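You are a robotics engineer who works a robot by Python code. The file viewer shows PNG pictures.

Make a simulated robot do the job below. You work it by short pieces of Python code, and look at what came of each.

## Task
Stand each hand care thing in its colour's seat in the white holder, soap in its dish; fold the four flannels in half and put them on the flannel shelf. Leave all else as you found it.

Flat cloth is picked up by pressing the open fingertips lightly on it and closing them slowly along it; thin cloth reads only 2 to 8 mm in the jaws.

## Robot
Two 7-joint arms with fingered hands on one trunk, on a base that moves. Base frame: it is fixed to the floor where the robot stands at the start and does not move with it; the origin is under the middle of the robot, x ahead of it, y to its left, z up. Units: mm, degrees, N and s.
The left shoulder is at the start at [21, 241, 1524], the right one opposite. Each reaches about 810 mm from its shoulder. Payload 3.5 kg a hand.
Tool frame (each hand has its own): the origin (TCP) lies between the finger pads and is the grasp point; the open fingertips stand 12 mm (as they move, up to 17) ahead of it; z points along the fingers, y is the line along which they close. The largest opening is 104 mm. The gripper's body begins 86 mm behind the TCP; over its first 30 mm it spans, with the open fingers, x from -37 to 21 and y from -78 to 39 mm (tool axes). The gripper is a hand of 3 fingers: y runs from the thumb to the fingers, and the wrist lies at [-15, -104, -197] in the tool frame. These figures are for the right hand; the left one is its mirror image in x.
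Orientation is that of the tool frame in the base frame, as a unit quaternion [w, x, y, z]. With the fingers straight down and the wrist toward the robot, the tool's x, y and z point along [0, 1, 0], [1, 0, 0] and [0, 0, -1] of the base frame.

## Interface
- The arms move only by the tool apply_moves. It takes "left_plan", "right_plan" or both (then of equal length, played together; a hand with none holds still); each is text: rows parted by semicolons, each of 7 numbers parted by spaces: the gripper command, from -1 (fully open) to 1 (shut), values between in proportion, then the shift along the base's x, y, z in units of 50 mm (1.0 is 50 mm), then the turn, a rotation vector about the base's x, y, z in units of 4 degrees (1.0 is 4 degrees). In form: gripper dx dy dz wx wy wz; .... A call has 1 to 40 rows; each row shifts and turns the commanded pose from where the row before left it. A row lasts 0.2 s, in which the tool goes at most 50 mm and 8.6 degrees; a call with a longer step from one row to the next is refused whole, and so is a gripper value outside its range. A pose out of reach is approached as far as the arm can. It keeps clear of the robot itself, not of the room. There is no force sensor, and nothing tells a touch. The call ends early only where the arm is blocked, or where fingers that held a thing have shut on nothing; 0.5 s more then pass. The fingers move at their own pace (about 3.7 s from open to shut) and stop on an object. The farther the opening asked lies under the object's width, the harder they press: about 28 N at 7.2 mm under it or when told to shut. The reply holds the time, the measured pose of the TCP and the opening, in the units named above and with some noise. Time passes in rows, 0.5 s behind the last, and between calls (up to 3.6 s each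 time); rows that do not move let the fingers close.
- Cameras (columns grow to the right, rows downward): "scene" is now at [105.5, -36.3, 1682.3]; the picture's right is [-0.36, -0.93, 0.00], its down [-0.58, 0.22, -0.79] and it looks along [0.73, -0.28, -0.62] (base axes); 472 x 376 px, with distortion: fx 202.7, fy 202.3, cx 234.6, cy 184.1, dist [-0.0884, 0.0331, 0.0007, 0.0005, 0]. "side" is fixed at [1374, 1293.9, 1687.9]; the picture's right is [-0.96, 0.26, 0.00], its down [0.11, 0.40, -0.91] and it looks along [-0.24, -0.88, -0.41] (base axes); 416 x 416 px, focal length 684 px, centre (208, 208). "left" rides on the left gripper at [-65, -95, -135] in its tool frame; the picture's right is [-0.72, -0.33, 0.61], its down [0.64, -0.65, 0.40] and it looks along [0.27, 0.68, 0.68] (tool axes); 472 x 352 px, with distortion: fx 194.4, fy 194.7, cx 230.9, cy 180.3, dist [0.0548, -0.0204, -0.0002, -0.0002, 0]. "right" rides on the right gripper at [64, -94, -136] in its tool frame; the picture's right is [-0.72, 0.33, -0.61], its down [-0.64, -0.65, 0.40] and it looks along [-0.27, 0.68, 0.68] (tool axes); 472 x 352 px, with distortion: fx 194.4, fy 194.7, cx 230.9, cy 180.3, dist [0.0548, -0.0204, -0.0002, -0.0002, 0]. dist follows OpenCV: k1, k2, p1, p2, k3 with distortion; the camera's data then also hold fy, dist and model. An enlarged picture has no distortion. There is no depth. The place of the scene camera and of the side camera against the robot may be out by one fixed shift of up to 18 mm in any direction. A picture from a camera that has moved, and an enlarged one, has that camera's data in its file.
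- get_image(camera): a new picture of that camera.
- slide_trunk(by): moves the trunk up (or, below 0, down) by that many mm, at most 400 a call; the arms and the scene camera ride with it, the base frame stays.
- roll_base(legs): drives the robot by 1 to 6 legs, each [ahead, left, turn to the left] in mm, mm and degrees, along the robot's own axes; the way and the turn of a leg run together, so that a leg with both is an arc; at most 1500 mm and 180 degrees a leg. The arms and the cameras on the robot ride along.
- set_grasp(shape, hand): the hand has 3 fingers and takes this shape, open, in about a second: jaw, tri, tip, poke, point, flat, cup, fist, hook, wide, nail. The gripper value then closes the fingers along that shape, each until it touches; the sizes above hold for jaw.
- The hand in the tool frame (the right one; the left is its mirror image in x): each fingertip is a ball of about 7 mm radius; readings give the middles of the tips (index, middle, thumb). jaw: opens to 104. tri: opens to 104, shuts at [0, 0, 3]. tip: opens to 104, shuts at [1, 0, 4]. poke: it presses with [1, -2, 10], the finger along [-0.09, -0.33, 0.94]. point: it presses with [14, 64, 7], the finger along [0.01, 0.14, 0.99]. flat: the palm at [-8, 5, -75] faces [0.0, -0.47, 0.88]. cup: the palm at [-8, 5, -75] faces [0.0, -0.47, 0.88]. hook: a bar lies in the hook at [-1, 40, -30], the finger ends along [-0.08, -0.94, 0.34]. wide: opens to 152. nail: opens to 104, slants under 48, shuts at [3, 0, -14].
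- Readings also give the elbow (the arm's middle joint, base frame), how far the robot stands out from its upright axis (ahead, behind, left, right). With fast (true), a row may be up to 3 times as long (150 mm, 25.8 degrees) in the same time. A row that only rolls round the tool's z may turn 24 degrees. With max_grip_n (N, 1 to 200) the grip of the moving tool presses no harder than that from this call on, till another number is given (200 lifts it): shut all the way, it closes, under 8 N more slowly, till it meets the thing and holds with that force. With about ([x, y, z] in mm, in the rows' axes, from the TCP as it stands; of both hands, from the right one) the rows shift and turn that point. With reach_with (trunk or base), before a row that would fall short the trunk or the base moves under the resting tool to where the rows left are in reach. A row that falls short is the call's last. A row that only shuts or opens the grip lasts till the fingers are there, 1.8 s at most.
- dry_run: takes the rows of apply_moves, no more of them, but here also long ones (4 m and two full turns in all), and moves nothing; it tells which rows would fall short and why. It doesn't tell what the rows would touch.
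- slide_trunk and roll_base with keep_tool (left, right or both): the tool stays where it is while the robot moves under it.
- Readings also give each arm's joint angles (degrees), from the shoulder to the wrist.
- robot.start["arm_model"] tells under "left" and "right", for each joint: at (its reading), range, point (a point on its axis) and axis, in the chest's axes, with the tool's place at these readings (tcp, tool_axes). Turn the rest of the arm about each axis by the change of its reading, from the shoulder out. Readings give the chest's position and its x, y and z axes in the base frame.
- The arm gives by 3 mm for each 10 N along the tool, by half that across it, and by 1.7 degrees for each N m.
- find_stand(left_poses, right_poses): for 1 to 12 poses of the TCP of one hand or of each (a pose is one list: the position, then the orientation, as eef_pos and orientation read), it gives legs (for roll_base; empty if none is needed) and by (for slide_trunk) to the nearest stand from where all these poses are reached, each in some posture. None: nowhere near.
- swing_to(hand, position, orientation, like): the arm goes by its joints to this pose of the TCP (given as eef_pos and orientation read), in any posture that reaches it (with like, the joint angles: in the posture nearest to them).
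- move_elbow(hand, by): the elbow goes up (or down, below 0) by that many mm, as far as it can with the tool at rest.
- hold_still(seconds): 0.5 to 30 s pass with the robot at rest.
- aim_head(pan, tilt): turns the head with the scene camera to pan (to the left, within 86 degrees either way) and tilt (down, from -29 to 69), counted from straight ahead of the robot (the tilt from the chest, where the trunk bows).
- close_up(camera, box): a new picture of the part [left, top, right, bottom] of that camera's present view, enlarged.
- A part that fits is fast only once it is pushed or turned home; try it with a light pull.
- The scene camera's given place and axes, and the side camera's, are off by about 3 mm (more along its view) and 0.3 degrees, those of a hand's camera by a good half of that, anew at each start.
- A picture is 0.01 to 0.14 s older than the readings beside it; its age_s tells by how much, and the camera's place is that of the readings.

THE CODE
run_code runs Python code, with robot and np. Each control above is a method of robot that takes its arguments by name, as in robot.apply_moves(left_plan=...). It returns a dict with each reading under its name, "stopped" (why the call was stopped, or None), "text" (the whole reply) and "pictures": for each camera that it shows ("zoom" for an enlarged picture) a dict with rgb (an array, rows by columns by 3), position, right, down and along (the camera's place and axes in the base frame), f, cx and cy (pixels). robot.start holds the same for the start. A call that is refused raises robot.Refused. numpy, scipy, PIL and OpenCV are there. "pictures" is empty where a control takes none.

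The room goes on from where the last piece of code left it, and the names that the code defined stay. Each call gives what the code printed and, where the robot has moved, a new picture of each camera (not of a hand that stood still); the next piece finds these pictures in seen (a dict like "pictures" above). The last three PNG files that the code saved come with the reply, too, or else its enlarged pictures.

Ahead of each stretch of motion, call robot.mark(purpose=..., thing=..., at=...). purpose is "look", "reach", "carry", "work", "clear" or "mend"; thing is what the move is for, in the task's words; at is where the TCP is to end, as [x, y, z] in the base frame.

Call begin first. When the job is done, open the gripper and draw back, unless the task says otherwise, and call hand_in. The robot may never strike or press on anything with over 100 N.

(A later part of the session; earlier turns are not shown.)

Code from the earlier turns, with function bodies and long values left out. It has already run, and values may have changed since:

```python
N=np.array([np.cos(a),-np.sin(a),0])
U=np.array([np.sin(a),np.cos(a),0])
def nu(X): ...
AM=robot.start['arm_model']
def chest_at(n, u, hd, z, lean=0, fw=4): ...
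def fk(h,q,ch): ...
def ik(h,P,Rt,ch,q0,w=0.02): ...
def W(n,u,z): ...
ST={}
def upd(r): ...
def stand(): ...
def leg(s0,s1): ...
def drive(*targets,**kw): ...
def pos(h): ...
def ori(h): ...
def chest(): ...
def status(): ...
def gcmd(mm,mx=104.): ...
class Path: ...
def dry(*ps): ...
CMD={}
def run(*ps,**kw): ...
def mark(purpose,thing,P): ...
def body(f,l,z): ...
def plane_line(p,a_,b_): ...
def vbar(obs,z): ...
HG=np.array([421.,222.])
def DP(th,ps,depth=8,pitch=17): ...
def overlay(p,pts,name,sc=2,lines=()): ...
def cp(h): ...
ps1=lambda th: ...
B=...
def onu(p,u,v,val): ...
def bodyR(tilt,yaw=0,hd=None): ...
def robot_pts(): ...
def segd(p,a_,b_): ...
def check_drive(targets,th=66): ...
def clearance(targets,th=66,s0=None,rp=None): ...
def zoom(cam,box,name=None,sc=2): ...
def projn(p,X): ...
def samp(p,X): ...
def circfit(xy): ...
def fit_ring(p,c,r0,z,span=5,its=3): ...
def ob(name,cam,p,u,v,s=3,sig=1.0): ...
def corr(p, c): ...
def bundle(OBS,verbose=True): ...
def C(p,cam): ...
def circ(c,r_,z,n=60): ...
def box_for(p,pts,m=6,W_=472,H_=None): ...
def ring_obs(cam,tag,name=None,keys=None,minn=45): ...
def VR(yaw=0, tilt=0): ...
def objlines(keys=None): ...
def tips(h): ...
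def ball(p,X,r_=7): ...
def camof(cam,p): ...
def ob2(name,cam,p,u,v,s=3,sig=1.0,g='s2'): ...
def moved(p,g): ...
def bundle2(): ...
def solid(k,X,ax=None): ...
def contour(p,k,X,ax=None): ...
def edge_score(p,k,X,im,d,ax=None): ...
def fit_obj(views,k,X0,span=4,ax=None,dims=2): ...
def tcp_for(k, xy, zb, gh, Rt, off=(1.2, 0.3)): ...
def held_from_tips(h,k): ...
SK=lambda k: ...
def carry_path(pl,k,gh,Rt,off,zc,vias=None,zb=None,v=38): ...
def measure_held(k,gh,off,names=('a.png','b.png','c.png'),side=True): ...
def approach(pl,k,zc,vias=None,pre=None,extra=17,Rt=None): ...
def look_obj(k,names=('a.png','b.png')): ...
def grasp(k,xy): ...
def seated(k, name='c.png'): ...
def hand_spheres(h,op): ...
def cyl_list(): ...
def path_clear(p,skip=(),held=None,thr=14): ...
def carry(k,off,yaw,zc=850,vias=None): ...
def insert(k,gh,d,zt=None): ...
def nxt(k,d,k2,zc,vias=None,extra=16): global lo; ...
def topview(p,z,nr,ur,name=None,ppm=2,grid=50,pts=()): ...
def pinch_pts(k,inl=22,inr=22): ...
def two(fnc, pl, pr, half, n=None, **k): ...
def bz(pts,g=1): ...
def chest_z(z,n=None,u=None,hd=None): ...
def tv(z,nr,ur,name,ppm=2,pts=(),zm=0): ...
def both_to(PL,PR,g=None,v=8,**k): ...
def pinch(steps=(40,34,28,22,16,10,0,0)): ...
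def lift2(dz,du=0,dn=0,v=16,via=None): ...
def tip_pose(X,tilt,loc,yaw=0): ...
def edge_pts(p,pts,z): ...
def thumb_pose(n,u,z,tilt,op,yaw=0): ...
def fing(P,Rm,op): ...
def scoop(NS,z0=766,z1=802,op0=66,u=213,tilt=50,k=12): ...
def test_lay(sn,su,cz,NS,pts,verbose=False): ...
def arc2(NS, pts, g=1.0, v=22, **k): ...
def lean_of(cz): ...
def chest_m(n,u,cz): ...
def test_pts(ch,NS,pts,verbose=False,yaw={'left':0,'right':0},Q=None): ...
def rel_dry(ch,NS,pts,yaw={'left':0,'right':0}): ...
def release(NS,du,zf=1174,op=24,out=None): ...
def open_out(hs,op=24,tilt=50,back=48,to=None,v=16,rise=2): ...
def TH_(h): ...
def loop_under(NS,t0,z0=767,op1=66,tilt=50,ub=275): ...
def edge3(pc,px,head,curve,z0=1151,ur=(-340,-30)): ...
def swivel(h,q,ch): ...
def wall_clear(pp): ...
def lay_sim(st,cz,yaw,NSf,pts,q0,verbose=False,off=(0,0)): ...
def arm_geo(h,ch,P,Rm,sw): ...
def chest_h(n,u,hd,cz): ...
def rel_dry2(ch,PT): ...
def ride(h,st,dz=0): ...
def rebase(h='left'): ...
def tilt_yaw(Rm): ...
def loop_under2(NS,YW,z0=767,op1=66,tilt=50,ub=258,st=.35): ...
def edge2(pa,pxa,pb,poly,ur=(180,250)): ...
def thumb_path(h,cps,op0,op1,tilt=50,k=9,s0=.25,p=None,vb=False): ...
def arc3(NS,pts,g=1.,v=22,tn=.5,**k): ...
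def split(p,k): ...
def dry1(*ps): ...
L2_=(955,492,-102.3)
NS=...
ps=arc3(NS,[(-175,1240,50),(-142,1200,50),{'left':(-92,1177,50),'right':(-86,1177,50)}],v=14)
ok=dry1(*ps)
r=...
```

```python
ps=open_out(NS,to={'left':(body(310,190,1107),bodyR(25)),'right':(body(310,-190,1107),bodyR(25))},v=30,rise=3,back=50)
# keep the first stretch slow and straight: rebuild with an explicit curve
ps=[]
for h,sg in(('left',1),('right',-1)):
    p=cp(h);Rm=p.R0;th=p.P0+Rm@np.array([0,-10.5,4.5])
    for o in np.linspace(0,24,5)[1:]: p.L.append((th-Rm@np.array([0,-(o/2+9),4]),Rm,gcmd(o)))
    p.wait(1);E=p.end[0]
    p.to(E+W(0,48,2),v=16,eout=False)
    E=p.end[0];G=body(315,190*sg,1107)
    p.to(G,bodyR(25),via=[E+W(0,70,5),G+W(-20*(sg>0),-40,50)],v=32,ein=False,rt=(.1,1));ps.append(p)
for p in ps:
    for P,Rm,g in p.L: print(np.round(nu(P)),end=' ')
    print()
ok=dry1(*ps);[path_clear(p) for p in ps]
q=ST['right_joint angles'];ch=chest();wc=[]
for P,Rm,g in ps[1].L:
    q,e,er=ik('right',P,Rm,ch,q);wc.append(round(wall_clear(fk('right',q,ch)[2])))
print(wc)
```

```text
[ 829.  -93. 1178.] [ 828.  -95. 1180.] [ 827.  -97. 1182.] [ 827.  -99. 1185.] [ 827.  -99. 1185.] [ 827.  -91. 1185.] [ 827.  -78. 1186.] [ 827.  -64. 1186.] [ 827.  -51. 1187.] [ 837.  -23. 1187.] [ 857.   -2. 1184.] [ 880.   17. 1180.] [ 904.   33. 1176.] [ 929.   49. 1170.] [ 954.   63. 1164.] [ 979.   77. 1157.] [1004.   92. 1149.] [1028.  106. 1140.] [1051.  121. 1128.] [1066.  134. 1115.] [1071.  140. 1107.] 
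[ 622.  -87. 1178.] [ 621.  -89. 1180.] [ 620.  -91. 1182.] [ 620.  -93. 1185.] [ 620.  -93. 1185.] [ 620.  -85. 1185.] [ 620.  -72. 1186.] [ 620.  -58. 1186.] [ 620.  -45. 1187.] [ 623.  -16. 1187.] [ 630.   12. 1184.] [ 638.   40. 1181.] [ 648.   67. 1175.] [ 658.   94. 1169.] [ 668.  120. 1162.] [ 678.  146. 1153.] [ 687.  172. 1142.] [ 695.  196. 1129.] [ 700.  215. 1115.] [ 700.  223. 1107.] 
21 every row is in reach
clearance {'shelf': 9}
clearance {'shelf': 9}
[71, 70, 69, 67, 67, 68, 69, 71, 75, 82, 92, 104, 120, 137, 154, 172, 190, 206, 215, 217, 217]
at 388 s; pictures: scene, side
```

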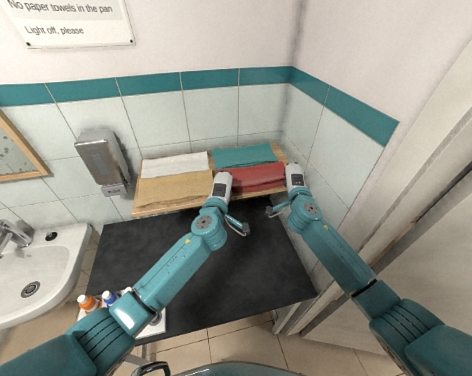

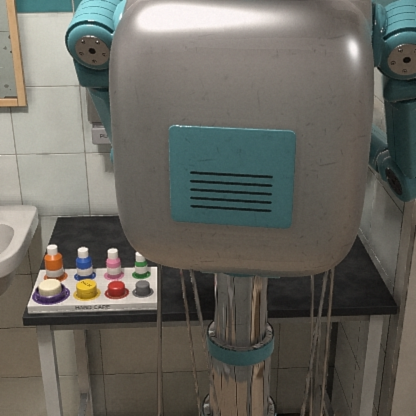

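```python
mark('clear','red flannel',ps[0].end[0]);r=run(*ps);status()
zz=tv(1155,(540,1150),(-380,-20),'tv1.png',1.8)
p_=C(robot.get_image(camera='scene')['pictures']['scene'],'scene')
z1=zoom('scene',box_for(p_,np.array([W(n_,u_,z_) for n_ in(553,1134) for u_ in(-347,-60) for z_ in(1125,1175)]),4),'z1.png',2)
z2=zoom('side',[15,235,175,325],'z2.png',2)
```

```text
left 21 rows; at [1072.6  139.5 1106.9] err [ 1.2 -1.  -0.1] rot err 0.3 open 24.2
right 21 rows; at [ 700.9  222.1 1107. ] err [ 0.4 -0.6  0. ] rot err 0.2 open 25.5
t 393.2 stand [ 954.1  489.2 -102.5] chest [ 955.3  487.  1480.4] lean 0.5 out [360.0, 240.0, 490.0, 480.0] trunk [-575.0, 179.0]
left [1072.6  139.5 1106.9] z [ -9. -41. -91.] y [-20. -88.  42.] open 24.2 q [-21.9, 37.8, -34.4, 136.8, -37.1, -57.8, 62.4] elbow [1369.   449.5 1242. ]
right [ 700.9  222.1 1107. ] z [ -9. -41. -91.] y [-20. -88.  42.] open 25.5 q [-22.5, 37.2, -33.7, 136.9, -37.2, -57.7, 61.9] elbow [ 567.2  630.3 1241. ]
at 393 s; pictures: scene, right, left, side, tv1.png, z1.png, z2.png
```

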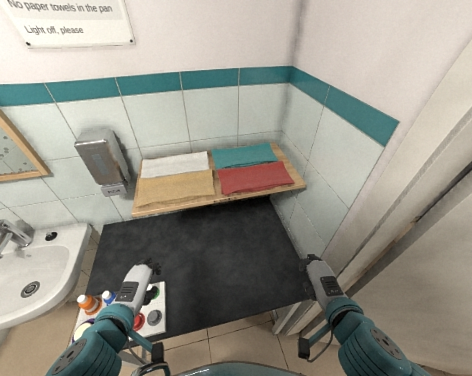

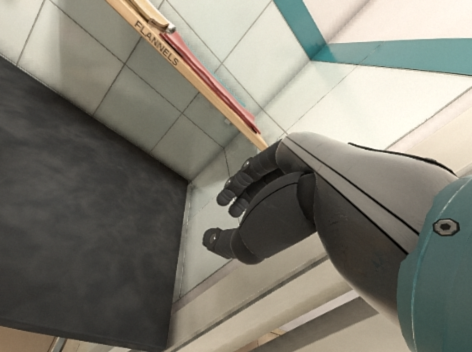

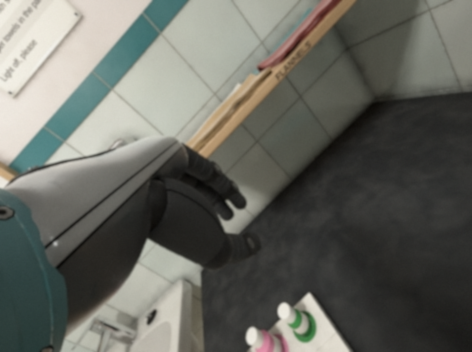

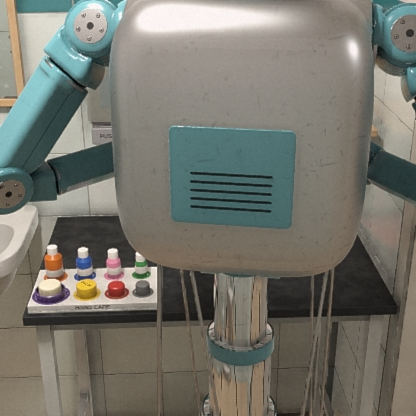

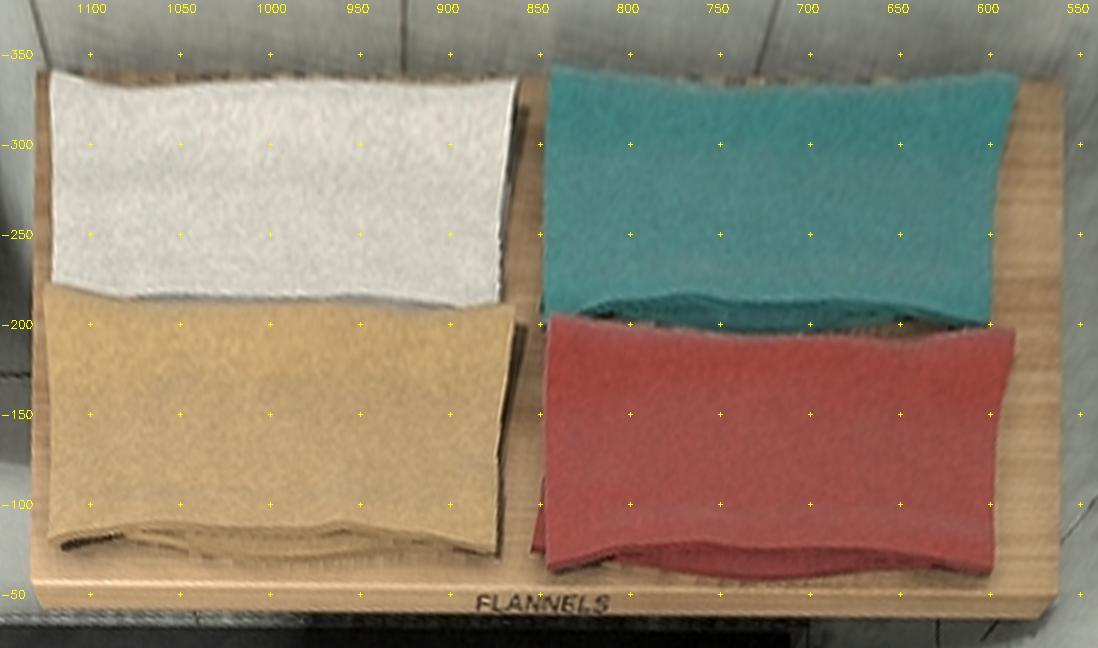

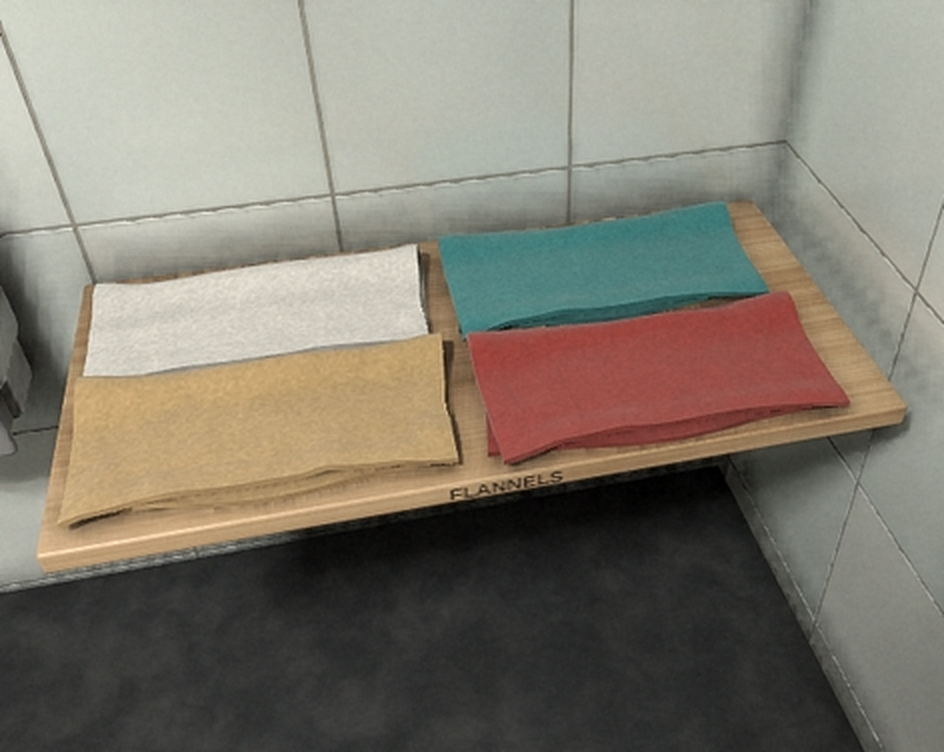

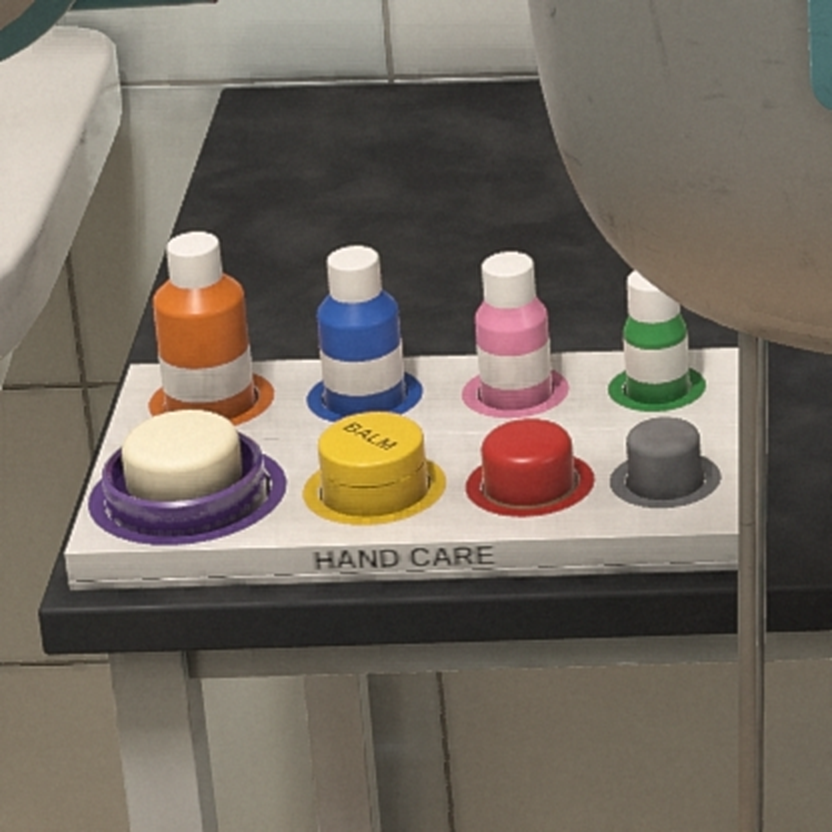

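```python
print(B)
print([(np.round(p),r_) for p,r_ in robot_pts()][:60])
for way in ([(941,593,-101),(-242,1130,-127),(-298,1127,-80.5)],[(880,620,-105),(-242,1130,-127),(-298,1127,-80.5)],[(760,680,-108),(-100,1100,-115),(-298,1127,-80.5)]):
    print(clearance(way));check_drive(way)
```

```text
(-300, 1130, -90)
[(array([ 22., 242.]), 75), (array([-51., 414.]), 60), (array([138., 207.]), 45), (array([  4., 285.]), 75), (array([ -4., 362.]), 60), (array([182., 203.]), 45), (array([-14., 328.]), 75), (array([ 44., 311.]), 60), (array([227., 199.]), 45), (array([-33., 371.]), 75), (array([ 91., 259.]), 60), (array([271., 195.]), 45), (array([-51., 414.]), 75), (array([138., 207.]), 60), (array([316., 191.]), 45), (array([361., 191.]), 20), (array([173., 128.]), 25), (array([  22., -239.]), 75), (array([ -54., -409.]), 60), (array([ 137., -204.]), 45), (array([   3., -281.]), 75), (array([  -6., -357.]), 60), (array([ 182., -200.]), 45), (array([ -16., -324.]), 75), (array([  42., -306.]), 60), (array([ 227., -197.]), 45), (array([ -35., -366.]), 75), (array([  90., -255.]), 60), (array([ 271., -193.]), 45), (array([ -54., -409.]), 75), (array([ 137., -204.]), 60), (array([ 316., -189.]), 45), (array([ 361., -190.]), 20), (array([ 173., -125.]), 25), (array([0., 0.]), 240)]
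58.38782197653184
(941, 593, -101) {'nearjamb': 106, 'nearwall': 111}
(-242, 1130, -127) {'leaf': 58, 'leafo': 93, 'handle': 60, 'farjamb': 70, 'farwall': 70, 'farwall2': 122, 'nearjamb': 75, 'nearwall': 76, 'ktable': 118}
(-298, 1127, -80.5) {'leaf': 110, 'leafo': 145, 'handle': 79, 'ktable': 62}
55.50256167695454
(880, 620, -105) {'leaf': 161, 'leafo': 187, 'nearjamb': 80, 'nearwall': 84}
(-242, 1130, -127) {'leaf': 70, 'leafo': 105, 'handle': 63, 'farjamb': 56, 'farwall': 56, 'farwall2': 107, 'nearjamb': 87, 'nearwall': 88, 'ktable': 118}
(-298, 1127, -80.5) {'leaf': 110, 'leafo': 145, 'handle': 79, 'ktable': 62}
-7.456201931725815
(760, 680, -108) {'leaf': 101, 'leafo': 134, 'farjamb': 158, 'farwall': 158, 'nearjamb': 48, 'nearwall': 52}
(-100, 1100, -115) {'leaf': 122, 'leafo': 157, 'handle': 116, 'farjamb': -7, 'farwall': -7, 'farwall2': 48, 'nearjamb': 143, 'nearwall': 144}
(-298, 1127, -80.5) {'leaf': 135, 'leafo': 158, 'handle': 146, 'farjamb': 83, 'farwall': 83, 'ktable': 62}
at 393 s; pictures: none, as the robot has not moved
```

```python
B_=(-298,1127,-80.5)
mark('reach','washroom door',ride('right',B_))
r=drive((941,593,-101),(-242,1130,-127),B_);status()
```

```text
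legs [[-99.0, -34.0, 1.5], [-9.5, -1310.4, -26.0], [16.7, -55.2, 46.5]]
stand [-302.9 1124.1  -80.3]
t 402.8 stand [-302.9 1124.1  -80.3] chest [-304.  1122.1 1480.4] lean 0.5 out [360.0, 240.0, 490.0, 480.0] trunk [-574.0, 180.0]
left [ -64.3  844.5 1106.9] z [  7. -42. -91.] y [ 15. -89.  42.] open 24.2 q [-21.9, 37.7, -34.4, 136.8, -37.2, -57.8, 62.4] elbow [  93.7 1243.4 1241. ]
right [-439.2  780.3 1107.2] z [  7. -42. -91.] y [ 15. -89.  42.] open 25.5 q [-22.5, 37.2, -33.7, 136.9, -37.2, -57.7, 61.9] elbow [-717.7 1107.6 1241. ]
at 403 s; pictures: scene, right, left, side
```

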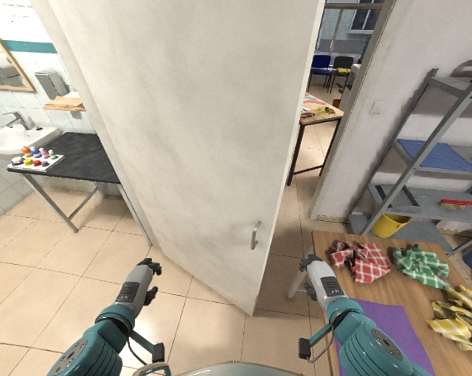

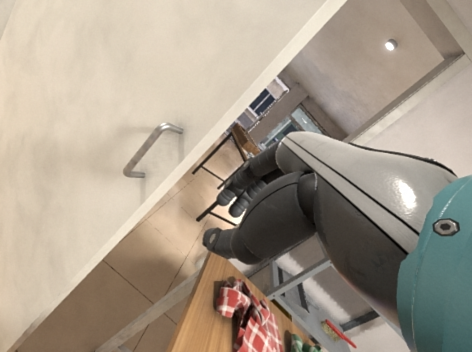

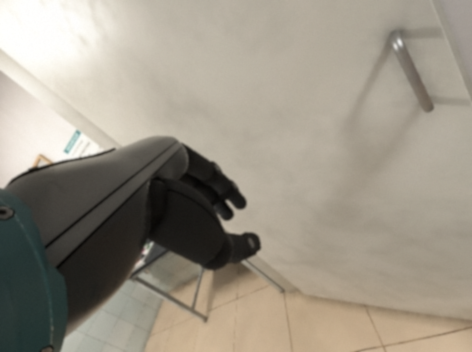

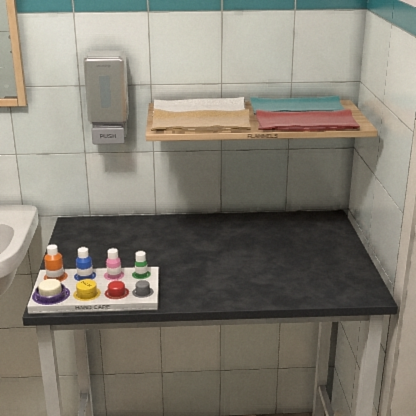

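```python
for th_,ps_ in((66,23),(54,14),(42,5),(20,2.5),(0,0)):
    P,Rt=DP(th_,ps_,9);print(th_,np.round(nu(P)),'z',np.round(nu(Rt[:,2]),2),'y',np.round(nu(Rt[:,1]),2),'x',np.round(nu(Rt[:,0]),2),'wrist',np.round(nu(P+Rt@[-15,-104,-197])))
def door_lines(th):
    t=np.radians(th);er=np.array([-np.sin(t),np.cos(t)]);en=np.array([np.cos(t),np.sin(t)])
    f=lambda r_,o,z:W(*(HG+r_*er+o*en),z)
    return [[f(861,0,z) for z in np.linspace(10,1500,12)],[f(861,35,z) for z in np.linspace(10,1500,12)],[f(827,65,z) for z in(950,1060)],[f(827,-30,z) for z in(950,1060)]]
zs1_=C(zoom('scene',[200,130,340,330]),'scene');zr1_=C(zoom('right',[90,60,260,240]),'right')
overlay(zs1_,[],'o1.png',2,door_lines(66));overlay(zr1_,[],'o2.png',2,door_lines(66))
z3=zoom('side',[140,85,385,150],'z3.png',2)
```

```text
66 [-339.  534. 1003.] z [ 0.9  0.4 -0.3] y [ 0.4 -0.9  0. ] x [0.3 0.1 1. ] wrist [-557.  555. 1047.]
54 [-257.  686. 1003.] z [ 0.9  0.2 -0.3] y [ 0.2 -1.   0. ] x [0.3 0.1 1. ] wrist [-470.  740. 1047.]
42 [-146.  817. 1003.] z [ 0.9  0.1 -0.3] y [ 0.1 -1.   0. ] x [0.3 0.  1. ] wrist [-347.  904. 1047.]
20 [ 119.  989. 1003.] z [ 1.   0.  -0.3] y [ 0. -1.  0.] x [0.3 0.  1. ] wrist [ -79. 1085. 1047.]
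0 [ 400. 1049. 1003.] z [ 1.  -0.  -0.3] y [-0. -1.  0.] x [ 0.3 -0.   1. ] wrist [ 207. 1153. 1047.]
at 403 s; pictures: o1.png, o2.png, z3.png
```

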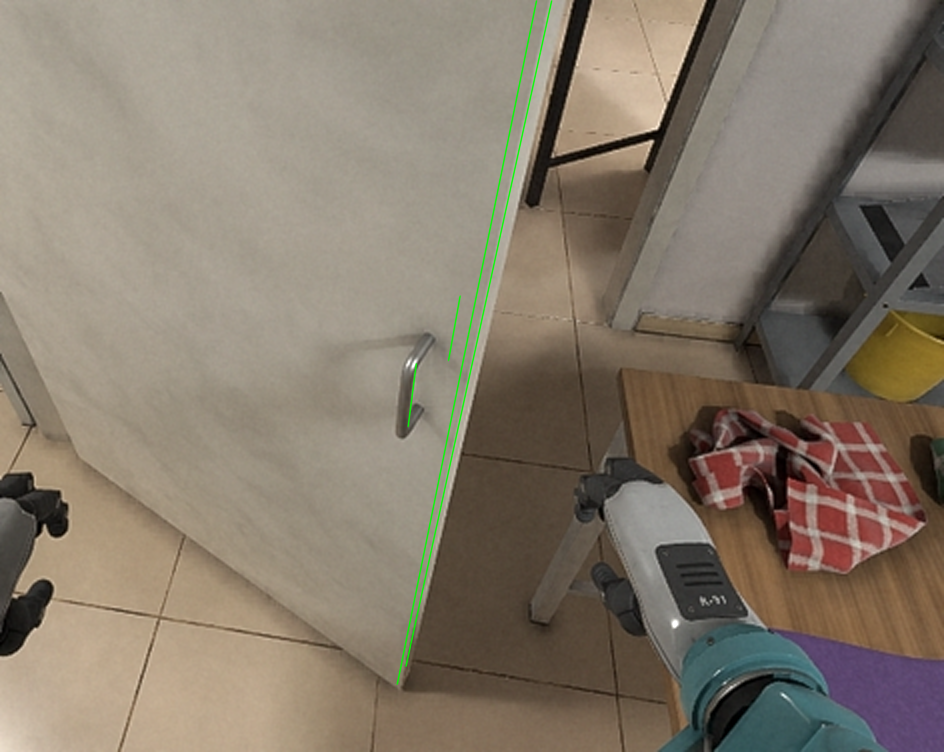

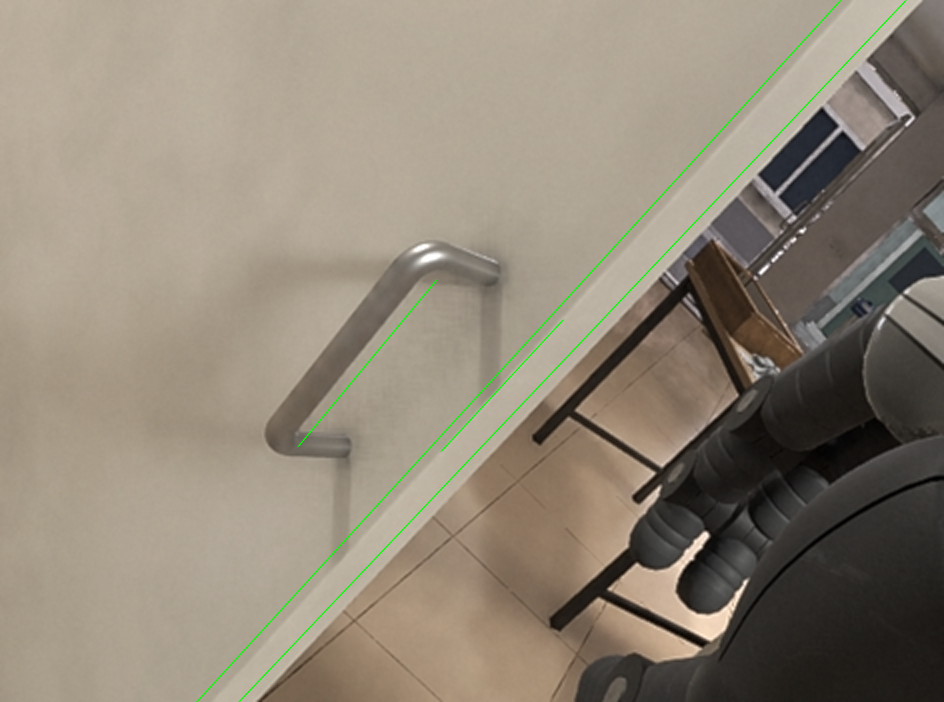

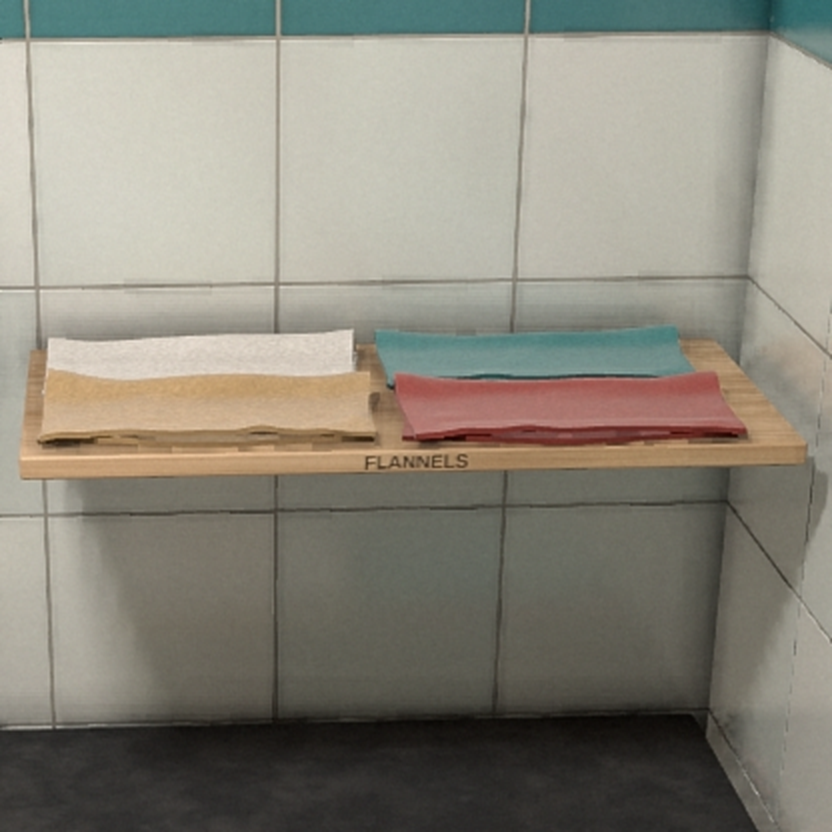

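```python
def chest_r(n,u,hd,cz):
    ln=np.interp(cz,[1198,1257,1380,1480],[7.7,5.2,0.4,0.4]);fw=np.interp(cz,[1198,1257,1380,1480],[46,37,4,2]);return chest_at(n,u,hd,cz,ln,fw)
PSI=lambda th: np.interp(th,[0,20,42,66],[0,0,5,23])
def arc_pose(s0,s1,k):
    L=leg(s0,s1);w=np.radians(L[2])*k;d=np.array(L[:2])*k
    if abs(w)>1e-5:d=np.array([[np.sin(w),-(1-np.cos(w))],[1-np.cos(w),np.sin(w)]])/w@d
    h0=np.radians(s0[2]);c=np.array(s0[:2])+np.array([[np.cos(h0),-np.sin(h0)],[np.sin(h0),np.cos(h0)]])@d
    return (c[0],c[1],s0[2]+np.degrees(w))
def show(tag,q,ch,e,er):
    pp=fk('right',q,ch)[2];rg=np.array(AM['right']['range'])
    print(tag,np.round(q),'e %.0f %.0f'%(e,er),'lim %.0f'%np.minimum(q-rg[:,0],rg[:,1]-q).min(),'elb',np.round(nu(pp[3])),'d %.0f'%np.linalg.norm(pp[5]-pp[1]))
cz=1324;sB=stand();ch=chest_r(*sB,cz);q=np.array(ST['right_joint angles'],float)
p=Path('right',pos('right')+[0,0,cz-1480],ori('right'));Pg,Rg=DP(66,23,9)
p.to(Pg-Rg[:,2]*55,Rg,via=[W(-480,640,1010),W(-450,500,1035)],v=30,rt=(0,.8))
for i,(P,Rm,g) in enumerate(p.L):
    q,e,er=ik('right',P,Rm,ch,q)
    if i%3==0 or i==len(p.L)-1: show(np.round(nu(P)),q,ch,e,er)
for th_ in(66,60,56,52):
    q,e,er=ik('right',*DP(th_,PSI(th_),9),ch,q);show(th_,q,ch,e,er)
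qs=q.copy()
for A_ in((-121,1376,-34),(-150,1340,-38)):
    q=qs.copy();print(A_)
    for k in np.linspace(.1,1,10):
        ch=chest_r(*arc_pose(sB,A_,k),cz);q,e,er=ik('right',*DP(52,PSI(52),9),ch,q)
        if round(k*10)%2==0: show(np.round(arc_pose(sB,A_,k)),q,ch,e,er)
    for th_ in np.arange(48,-1,-4):
        q,e,er=ik('right',*DP(th_,PSI(th_),9),ch,q)
        if th_%12==0: show(th_,q,ch,e,er)
```

```text
[-443.  766.  957.] [-22.  41. -31. 139. -32. -56.  64.] e 0 0 lim 5 elb [-731. 1088. 1098.] d 257
[-457.  686.  986.] [ -4.  60. -25. 129.  12. -39.  67.] e 0 0 lim 15 elb [-782.  995. 1158.] d 300
[-455.  607. 1009.] [ 22.  61. -37. 103.  83. -26.  22.] e 0 0 lim 41 elb [-771.  927. 1177.] d 407
[-438.  547. 1022.] [ 35.  40. -28.  67. 112. -54.  -9.] e 0 0 lim 52 elb [-690.  867. 1135.] d 515
[-398.  513. 1022.] [ 54.  23. -28.  25. 118. -73. -24.] e 0 0 lim 23 elb [-596.  794. 1166.] d 579
[-387.  514. 1019.] [ 53.  22. -28.  26. 118. -71. -23.] e 0 0 lim 24 elb [-593.  796. 1162.] d 578
66 [ 45.  21. -29.  41. 116. -62. -17.] e 0 0 lim 39 elb [-593.  820. 1129.] d 563
60 [ 26.  30. -32.  80. 109. -40.   1.] e 0 0 lim 53 elb [-646.  896. 1085.] d 483
56 [ 19.  33. -37.  95.  98. -27.  14.] e 0 0 lim 49 elb [-663.  927. 1076.] d 436
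52 [  8.  26. -33. 105.  71. -26.  33.] e 0 0 lim 39 elb [-643.  974. 1050.] d 399
(-121, 1376, -34)
[-251. 1161.  -71.] [ -2.  37. -17. 107.  92. -25.  18.] e 0 0 lim 37 elb [-629.  984. 1075.] d 391
[-206. 1206.  -62.] [-16.  37.   5. 104. 108. -33.   4.] e 0 0 lim 40 elb [-585. 1012. 1088.] d 403
[-168. 1258.  -53.] [-24.  36.  25.  96. 119. -43.  -5.] e 0 0 lim 42 elb [-533. 1032. 1099.] d 432
[-140. 1315.  -43.] [-28.  36.  39.  82. 126. -53. -12.] e 0 0 lim 38 elb [-480. 1041. 1111.] d 475
[-121. 1376.  -34.] [-29.  40.  50.  62. 132. -64. -19.] e 0 0 lim 32 elb [-422. 1036. 1128.] d 527
48 [-36.  29.  50.  84. 128. -51. -13.] e 0 0 lim 30 elb [-435. 1096. 1115.] d 470
36 [-47.  18.  29. 120. 111. -13.   0.] e 0 0 lim 19 elb [-449. 1176. 1122.] d 340
24 [-29. -20.  17. 128.  46. -27.  24.] e 0 0 lim 3 elb [-275. 1305. 1065.] d 305
12 [-13. -20.  -9. 110. -37. -20.  95.] e 0 0 lim 3 elb [-205. 1272. 1044.] d 379
0 [ 20. -20. -21.  69. -73. -34. 144.] e 0 0 lim 3 elb [ -71. 1188. 1063.] d 511
(-150, 1340, -38)
[-260. 1157.  -72.] [ -1.  37. -20. 107.  88. -23.  21.] e 0 0 lim 37 elb [-636.  979. 1074.] d 391
[-223. 1196.  -63.] [-13.  38.  -1. 105. 105. -29.   7.] e 0 0 lim 39 elb [-603. 1002. 1087.] d 398
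[-191. 1240.  -55.] [-22.  36.  18. 100. 115. -38.  -2.] e 0 0 lim 44 elb [-560. 1023. 1095.] d 417
[-167. 1289.  -46.] [-27.  35.  33.  91. 122. -46.  -8.] e 0 0 lim 39 elb [-516. 1036. 1104.] d 448
[-150. 1340.  -38.] [-30.  36.  45.  78. 128. -55. -13.] e 0 0 lim 36 elb [-470. 1040. 1115.] d 488
48 [-36.  28.  42.  95. 124. -43.  -8.] e 0 0 lim 30 elb [-478. 1091. 1109.] d 434
36 [-39.   9.  24. 125.  78. -20.  21.] e 0 0 lim 19 elb [-443. 1190. 1085.] d 320
24 [-29. -20.   4. 126.  30. -21.  33.] e 0 0 lim 3 elb [-304. 1284. 1067.] d 315
12 [-10. -20. -19. 102. -58. -24. 115.] e 0 0 lim 3 elb [-224. 1235. 1044.] d 410
0 [ 33. -20. -42.  50. -68. -45. 162.] e 0 0 lim 3 elb [ -67. 1124. 1096.] d 549
at 403 s; pictures: none, as the robot has not moved
```

```python
mark('reach','washroom door',pos('right')+[0,0,-160])
upd(robot.slide_trunk(by=-160));status();rebase('left');rebase('right')
Pg,Rg=DP(66,23,9)
p=cp('right').to(Pg-Rg[:,2]*36,Rg,g=gcmd(29),via=[W(-470,660,1000),W(-455,560,1020),W(-420,505,1025)],v=30,rt=(0,.85))
def door_clear(p,th,op=29):
    t=np.radians(th);er=np.array([-np.sin(t),np.cos(t)]);en=np.array([np.cos(t),np.sin(t)]);out=[]
    for P,Rm,g in p.L:
        S=hand_spheres(p.h,op);X=P+S[:,:3]@Rm.T;X=np.c_[X@N,X@U]-HG;r_=X@er;o=X@en
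        d=np.hypot(np.maximum(r_-868,0),np.maximum(np.maximum(-o,o-36),0))-S[:,3];out.append(round(d.min()))
    return out
print(door_clear(p,66))
f=cp('right');f.L=list(p.L);f.to(Pg,v=10);f.fn(lambda t:(*DP(66-13*t,PSI(66-13*t),9),1.),v=25)
dry1(f)
```

```text
t 405.2 stand [-303.  1124.1  -80.3] chest [-301.3 1105.7 1320.4] lean 3.1 out [360.0, 240.0, 370.0, 370.0] trunk [-414.0, 340.0]
left [-64.2 844.3 947.1] z [  7. -42. -91.] y [ 15. -89.  42.] open 24.2 q [-35.1, 14.7, -16.3, 138.5, -28.4, -41.5, 33.6] elbow [ -20.5 1296.2 1071. ]
right [-439.6  780.1  947.4] z [  7. -42. -91.] y [ 15. -89.  42.] open 25.5 q [-35.4, 14.3, -15.9, 138.6, -28.6, -41.4, 33.4] elbow [-628.2 1192.7 1072. ]
[142, 123, 106, 93, 82, 68, 57, 52, 53, 47, 42, 37, 28, 22]
28 every row is in reach
at 405 s; pictures: scene, right, left, side
```

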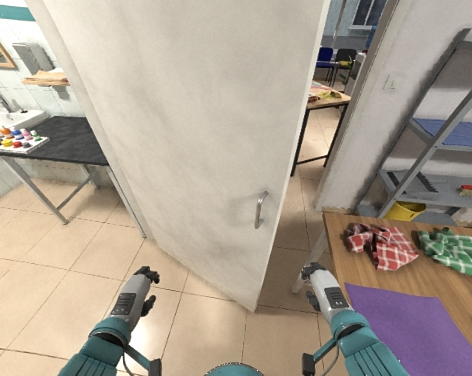

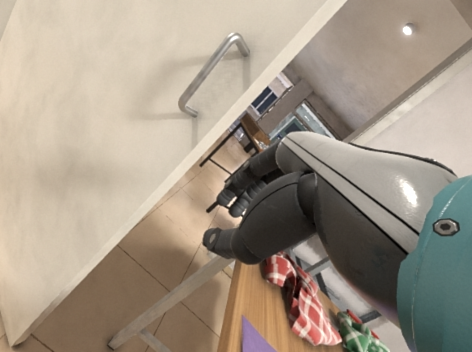

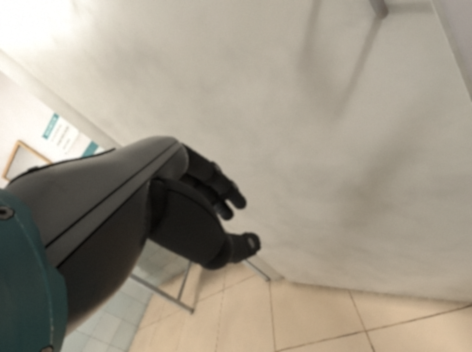

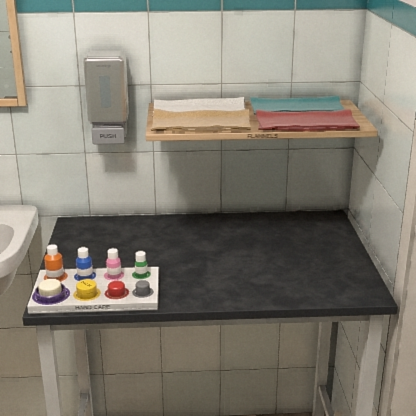

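```python
mark('reach','washroom door',p.end[0]);r=run(p,max_grip_n=200);status()
zr1_=C(zoom('right',[130,110,330,290]),'right')
t=np.radians(66);er=np.array([-np.sin(t),np.cos(t)]);en=np.array([np.cos(t),np.sin(t)])
overlay(zr1_,[],'o2.png',2,[[W(*(HG+827*er-30*en),z) for z in np.linspace(950,1060,6)],[W(*(HG+866*er),z) for z in np.linspace(900,1100,6)]])
```

```text
right 14 rows; at [-369.2  521.3 1013.9] err [1.3 0.4 0. ] rot err 0.1 open 29.6
t 408.5 stand [-303.  1124.1  -80.3] chest [-301.2 1105.4 1320.3] lean 3.1 out [650.0, 240.0, 370.0, 430.0] trunk [-414.0, 340.0]
left [-64.2 844.1 947. ] z [  7. -42. -91.] y [ 15. -89.  42.] open 24.2 q [-35.1, 14.7, -16.3, 138.5, -28.4, -41.6, 33.6] elbow [ -20.5 1296.2 1071. ]
right [-369.2  521.3 1013.9] z [ 88.  37. -29.] y [ 39. -92.  -0.] open 29.6 q [47.9, 19.6, -16.8, 35.8, 105.7, -69.8, -17.2] elbow [-589.2  810.6 1135. ]
at 408 s; pictures: scene, right, side, o2.png
```

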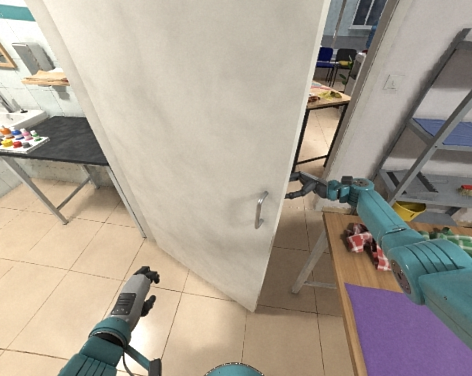

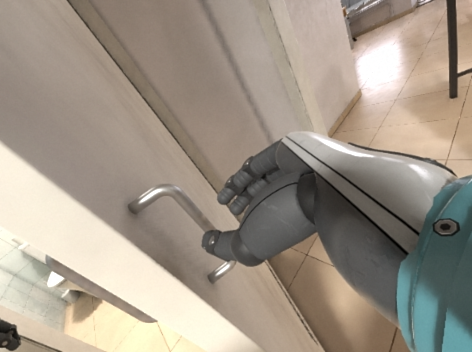

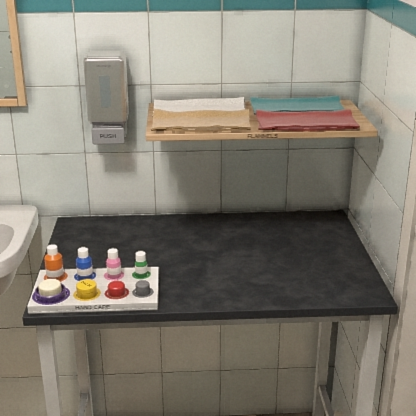

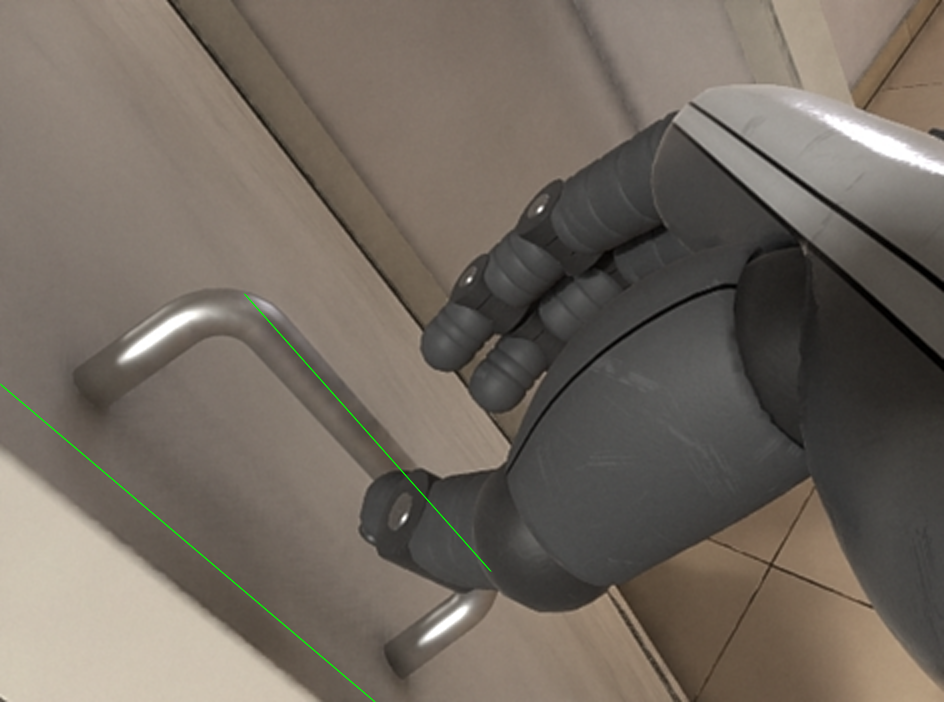

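```python
p=cp('right').to(Pg,v=12).wait(1,g=1.)
mark('reach','washroom door',Pg);r=run(p);print(ST['right_fingertips'])
if not r.get('stopped'):
    p=cp('right').fn(lambda t:(*DP(66-13*t,PSI(66-13*t),9),1.),v=24)
    mark('work','washroom door',p.end[0]);r=run(p);print(ST['right_fingertips']);status()
```

```text
right 6 rows; at [-339.1  534.8 1003.3] err [-0.3  0.4 -0.1] rot err 0.2 open 1.3
[[6.7, 2.3, 2.7], [-9.8, -0.3, 2.1], [-0.5, -3.4, 1.2]]
right 10 rows; at [-248.   698.3 1003.2] err [ 1.1  0.6 -0.2] rot err 0.2 open 0.0
[[6.4, 2.7, 3.7], [-10.2, -0.2, 2.5], [-0.6, -2.4, 0.6]]
t 414.1 stand [-303.  1124.1  -80.3] chest [-301.  1105.5 1319.9] lean 3.1 out [480.0, 240.0, 370.0, 420.0] trunk [-414.0, 340.0]
left [-64.  844.4 947. ] z [  7. -42. -91.] y [ 15. -89.  42.] open 24.2 q [-35.1, 14.8, -16.3, 138.6, -28.4, -41.6, 33.6] elbow [ -19.5 1296.4 1071. ]
right [-248.   698.3 1003.2] z [ 93.  22. -29.] y [ 23. -97.   0.] open 0.0 q [8.2, 22.9, -26.9, 103.5, 73.8, -32.6, 27.0] elbow [-630.3  977.8 1039. ]
at 414 s; pictures: scene, right, side
```

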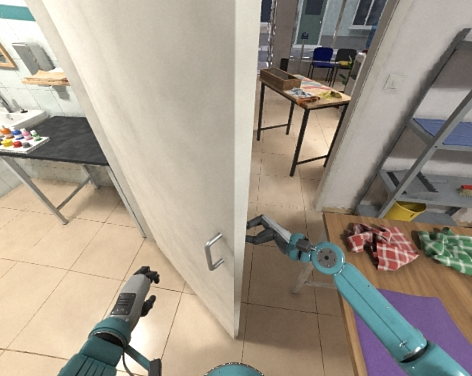

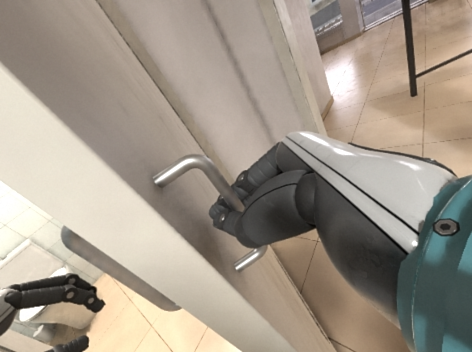

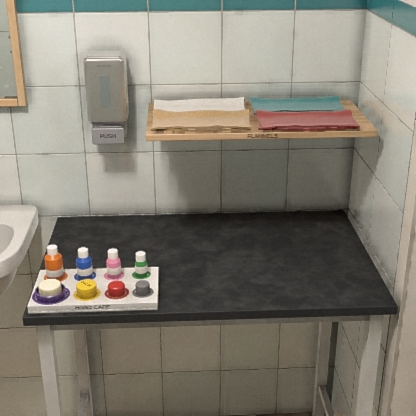

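```python
mark('work','washroom door',pos('right'))
r=drive((-124,1372,-34),keep_tool='right');status()
CMD['right']=(pos('right'),ori('right'),1.);rebase('left')
p=cp('right').fn(lambda t:(*DP(53-51*t,PSI(53-51*t),9),1.),v=30)
print(len(p.L));dry1(p)
```

```text
legs [[-114.3, 292.7, 46.3]]
stand [-127.9 1371.   -34. ]
t 421.0 stand [-127.9 1371.   -34. ] chest [-109.5 1359.5 1320.4] lean 3.2 out [360.0, 240.0, 370.0, 740.0] trunk [-415.0, 339.0]
left [ 242.9 1349.5  946.7] z [ 35. -24. -91.] y [ 75. -51.  42.] open 24.2 q [-35.1, 14.7, -16.3, 138.5, -28.4, -41.5, 33.7] elbow [ -52.7 1695.  1072. ]
right [-249.8  695.8 1002.9] z [ 93.  22. -29.] y [ 23. -97.  -0.] open 0.0 q [-26.2, 42.0, 50.2, 57.9, 131.4, -66.7, -19.0] elbow [-423.1 1018.  1128. ]
26
26 every row is in reach
at 421 s; pictures: scene, left, side
```

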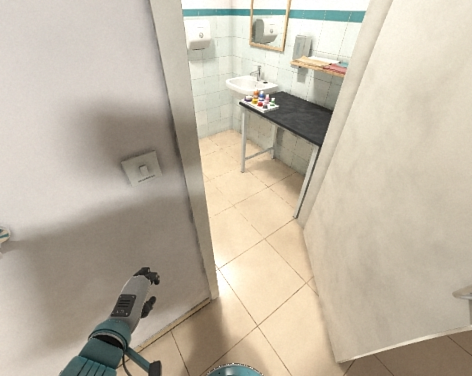

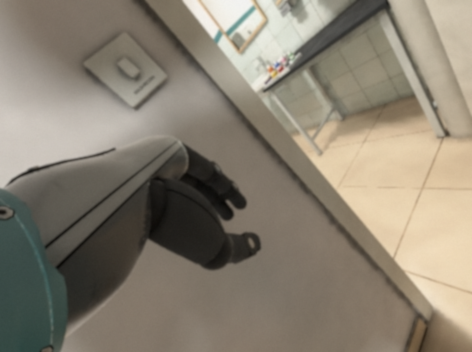

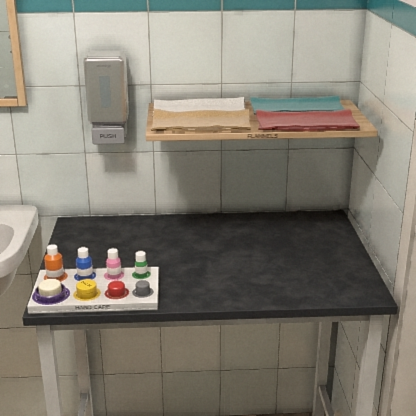

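```python
mark('work','washroom door',p.end[0]);r=run(p);status()
zr1_=C(zoom('right',[130,110,330,290]),'right')
def bar_lines(th):
    t=np.radians(th);er=np.array([-np.sin(t),np.cos(t)]);en=np.array([np.cos(t),np.sin(t)])
    return [[W(*(HG+827*er-30*en),z) for z in np.linspace(950,1060,6)]]
overlay(zr1_,[],'o2.png',2,bar_lines(2)+bar_lines(0)+bar_lines(3))
zs1_=C(zoom('scene',[130,100,300,330],'o1.png',2),'scene')
```

```text
right 26 rows; at [ 369.2 1045.7 1003. ] err [-1.6 -1.8 -0.4] rot err 0.7 open 0.0
t 426.7 stand [-127.8 1371.   -34. ] chest [-110.2 1359.9 1320.1] lean 3.1 out [610.0, 240.0, 370.0, 300.0] trunk [-415.0, 339.0]
left [ 242.3 1349.6  947. ] z [ 35. -24. -91.] y [ 75. -51.  42.] open 24.2 q [-35.1, 14.7, -16.3, 138.5, -28.4, -41.6, 33.6] elbow [ -52.7 1695.  1071. ]
right [ 369.2 1045.7 1003. ] z [ 96.  -1. -30.] y [  -1. -100.   -0.] open 0.0 q [26.8, -1.8, -47.8, 77.5, 127.0, 54.7, -26.6] elbow [ -97.4 1097.3 1051. ]
at 427 s; pictures: scene, right, side, o2.png, o1.png
```

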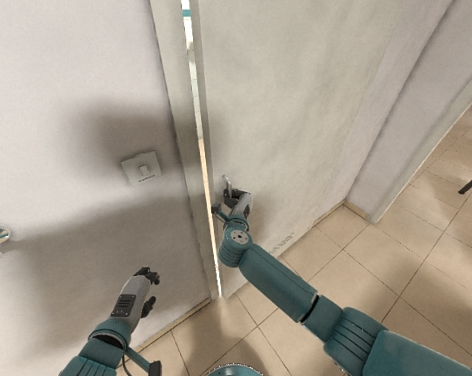

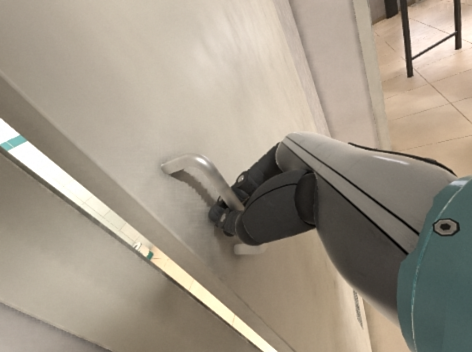

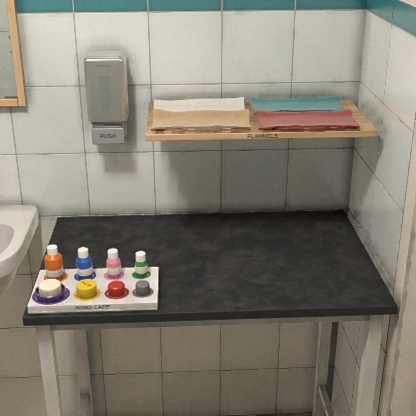

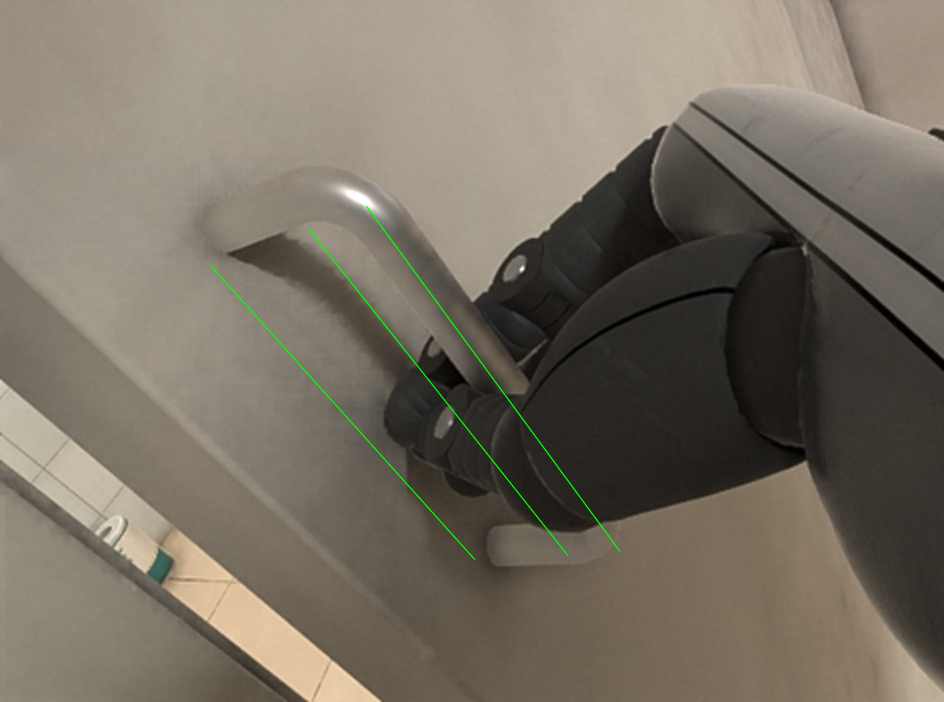

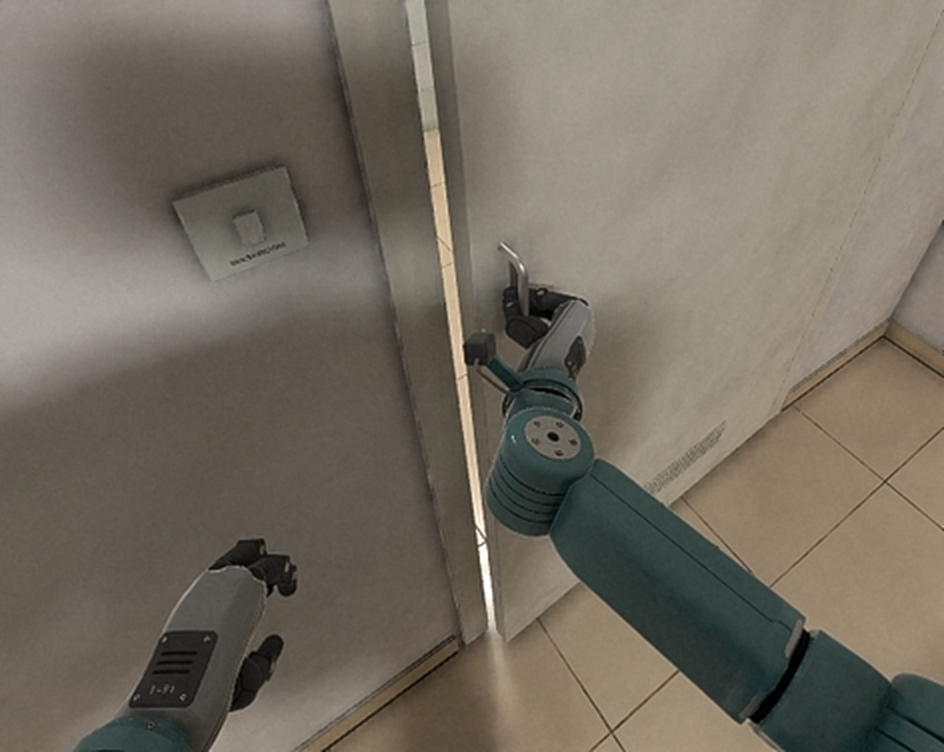

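```python
p=cp('right').to(CMD['right'][0]+W(42,0.5,0),v=10)
mark('work','washroom door',p.end[0]);r=run(p);print(ST['right_fingertips'])
zr1_=C(zoom('right',[130,110,330,290]),'right')
overlay(zr1_,[],'o2.png',2,bar_lines(0)+bar_lines(1))
zs1_=C(zoom('scene',[130,100,300,330],'o1.png',2),'scene')
```

```text
right 6 rows; at [ 410.6 1047.8 1003.1] err [-2.2 -0.1 -0.3] rot err 0.6 open 0.0
[[6.5, -0.3, 3.5], [-11.9, -2.9, 0.8], [-0.3, -1.7, 0.8]]
at 428 s; pictures: scene, right, side, o2.png, o1.png
```

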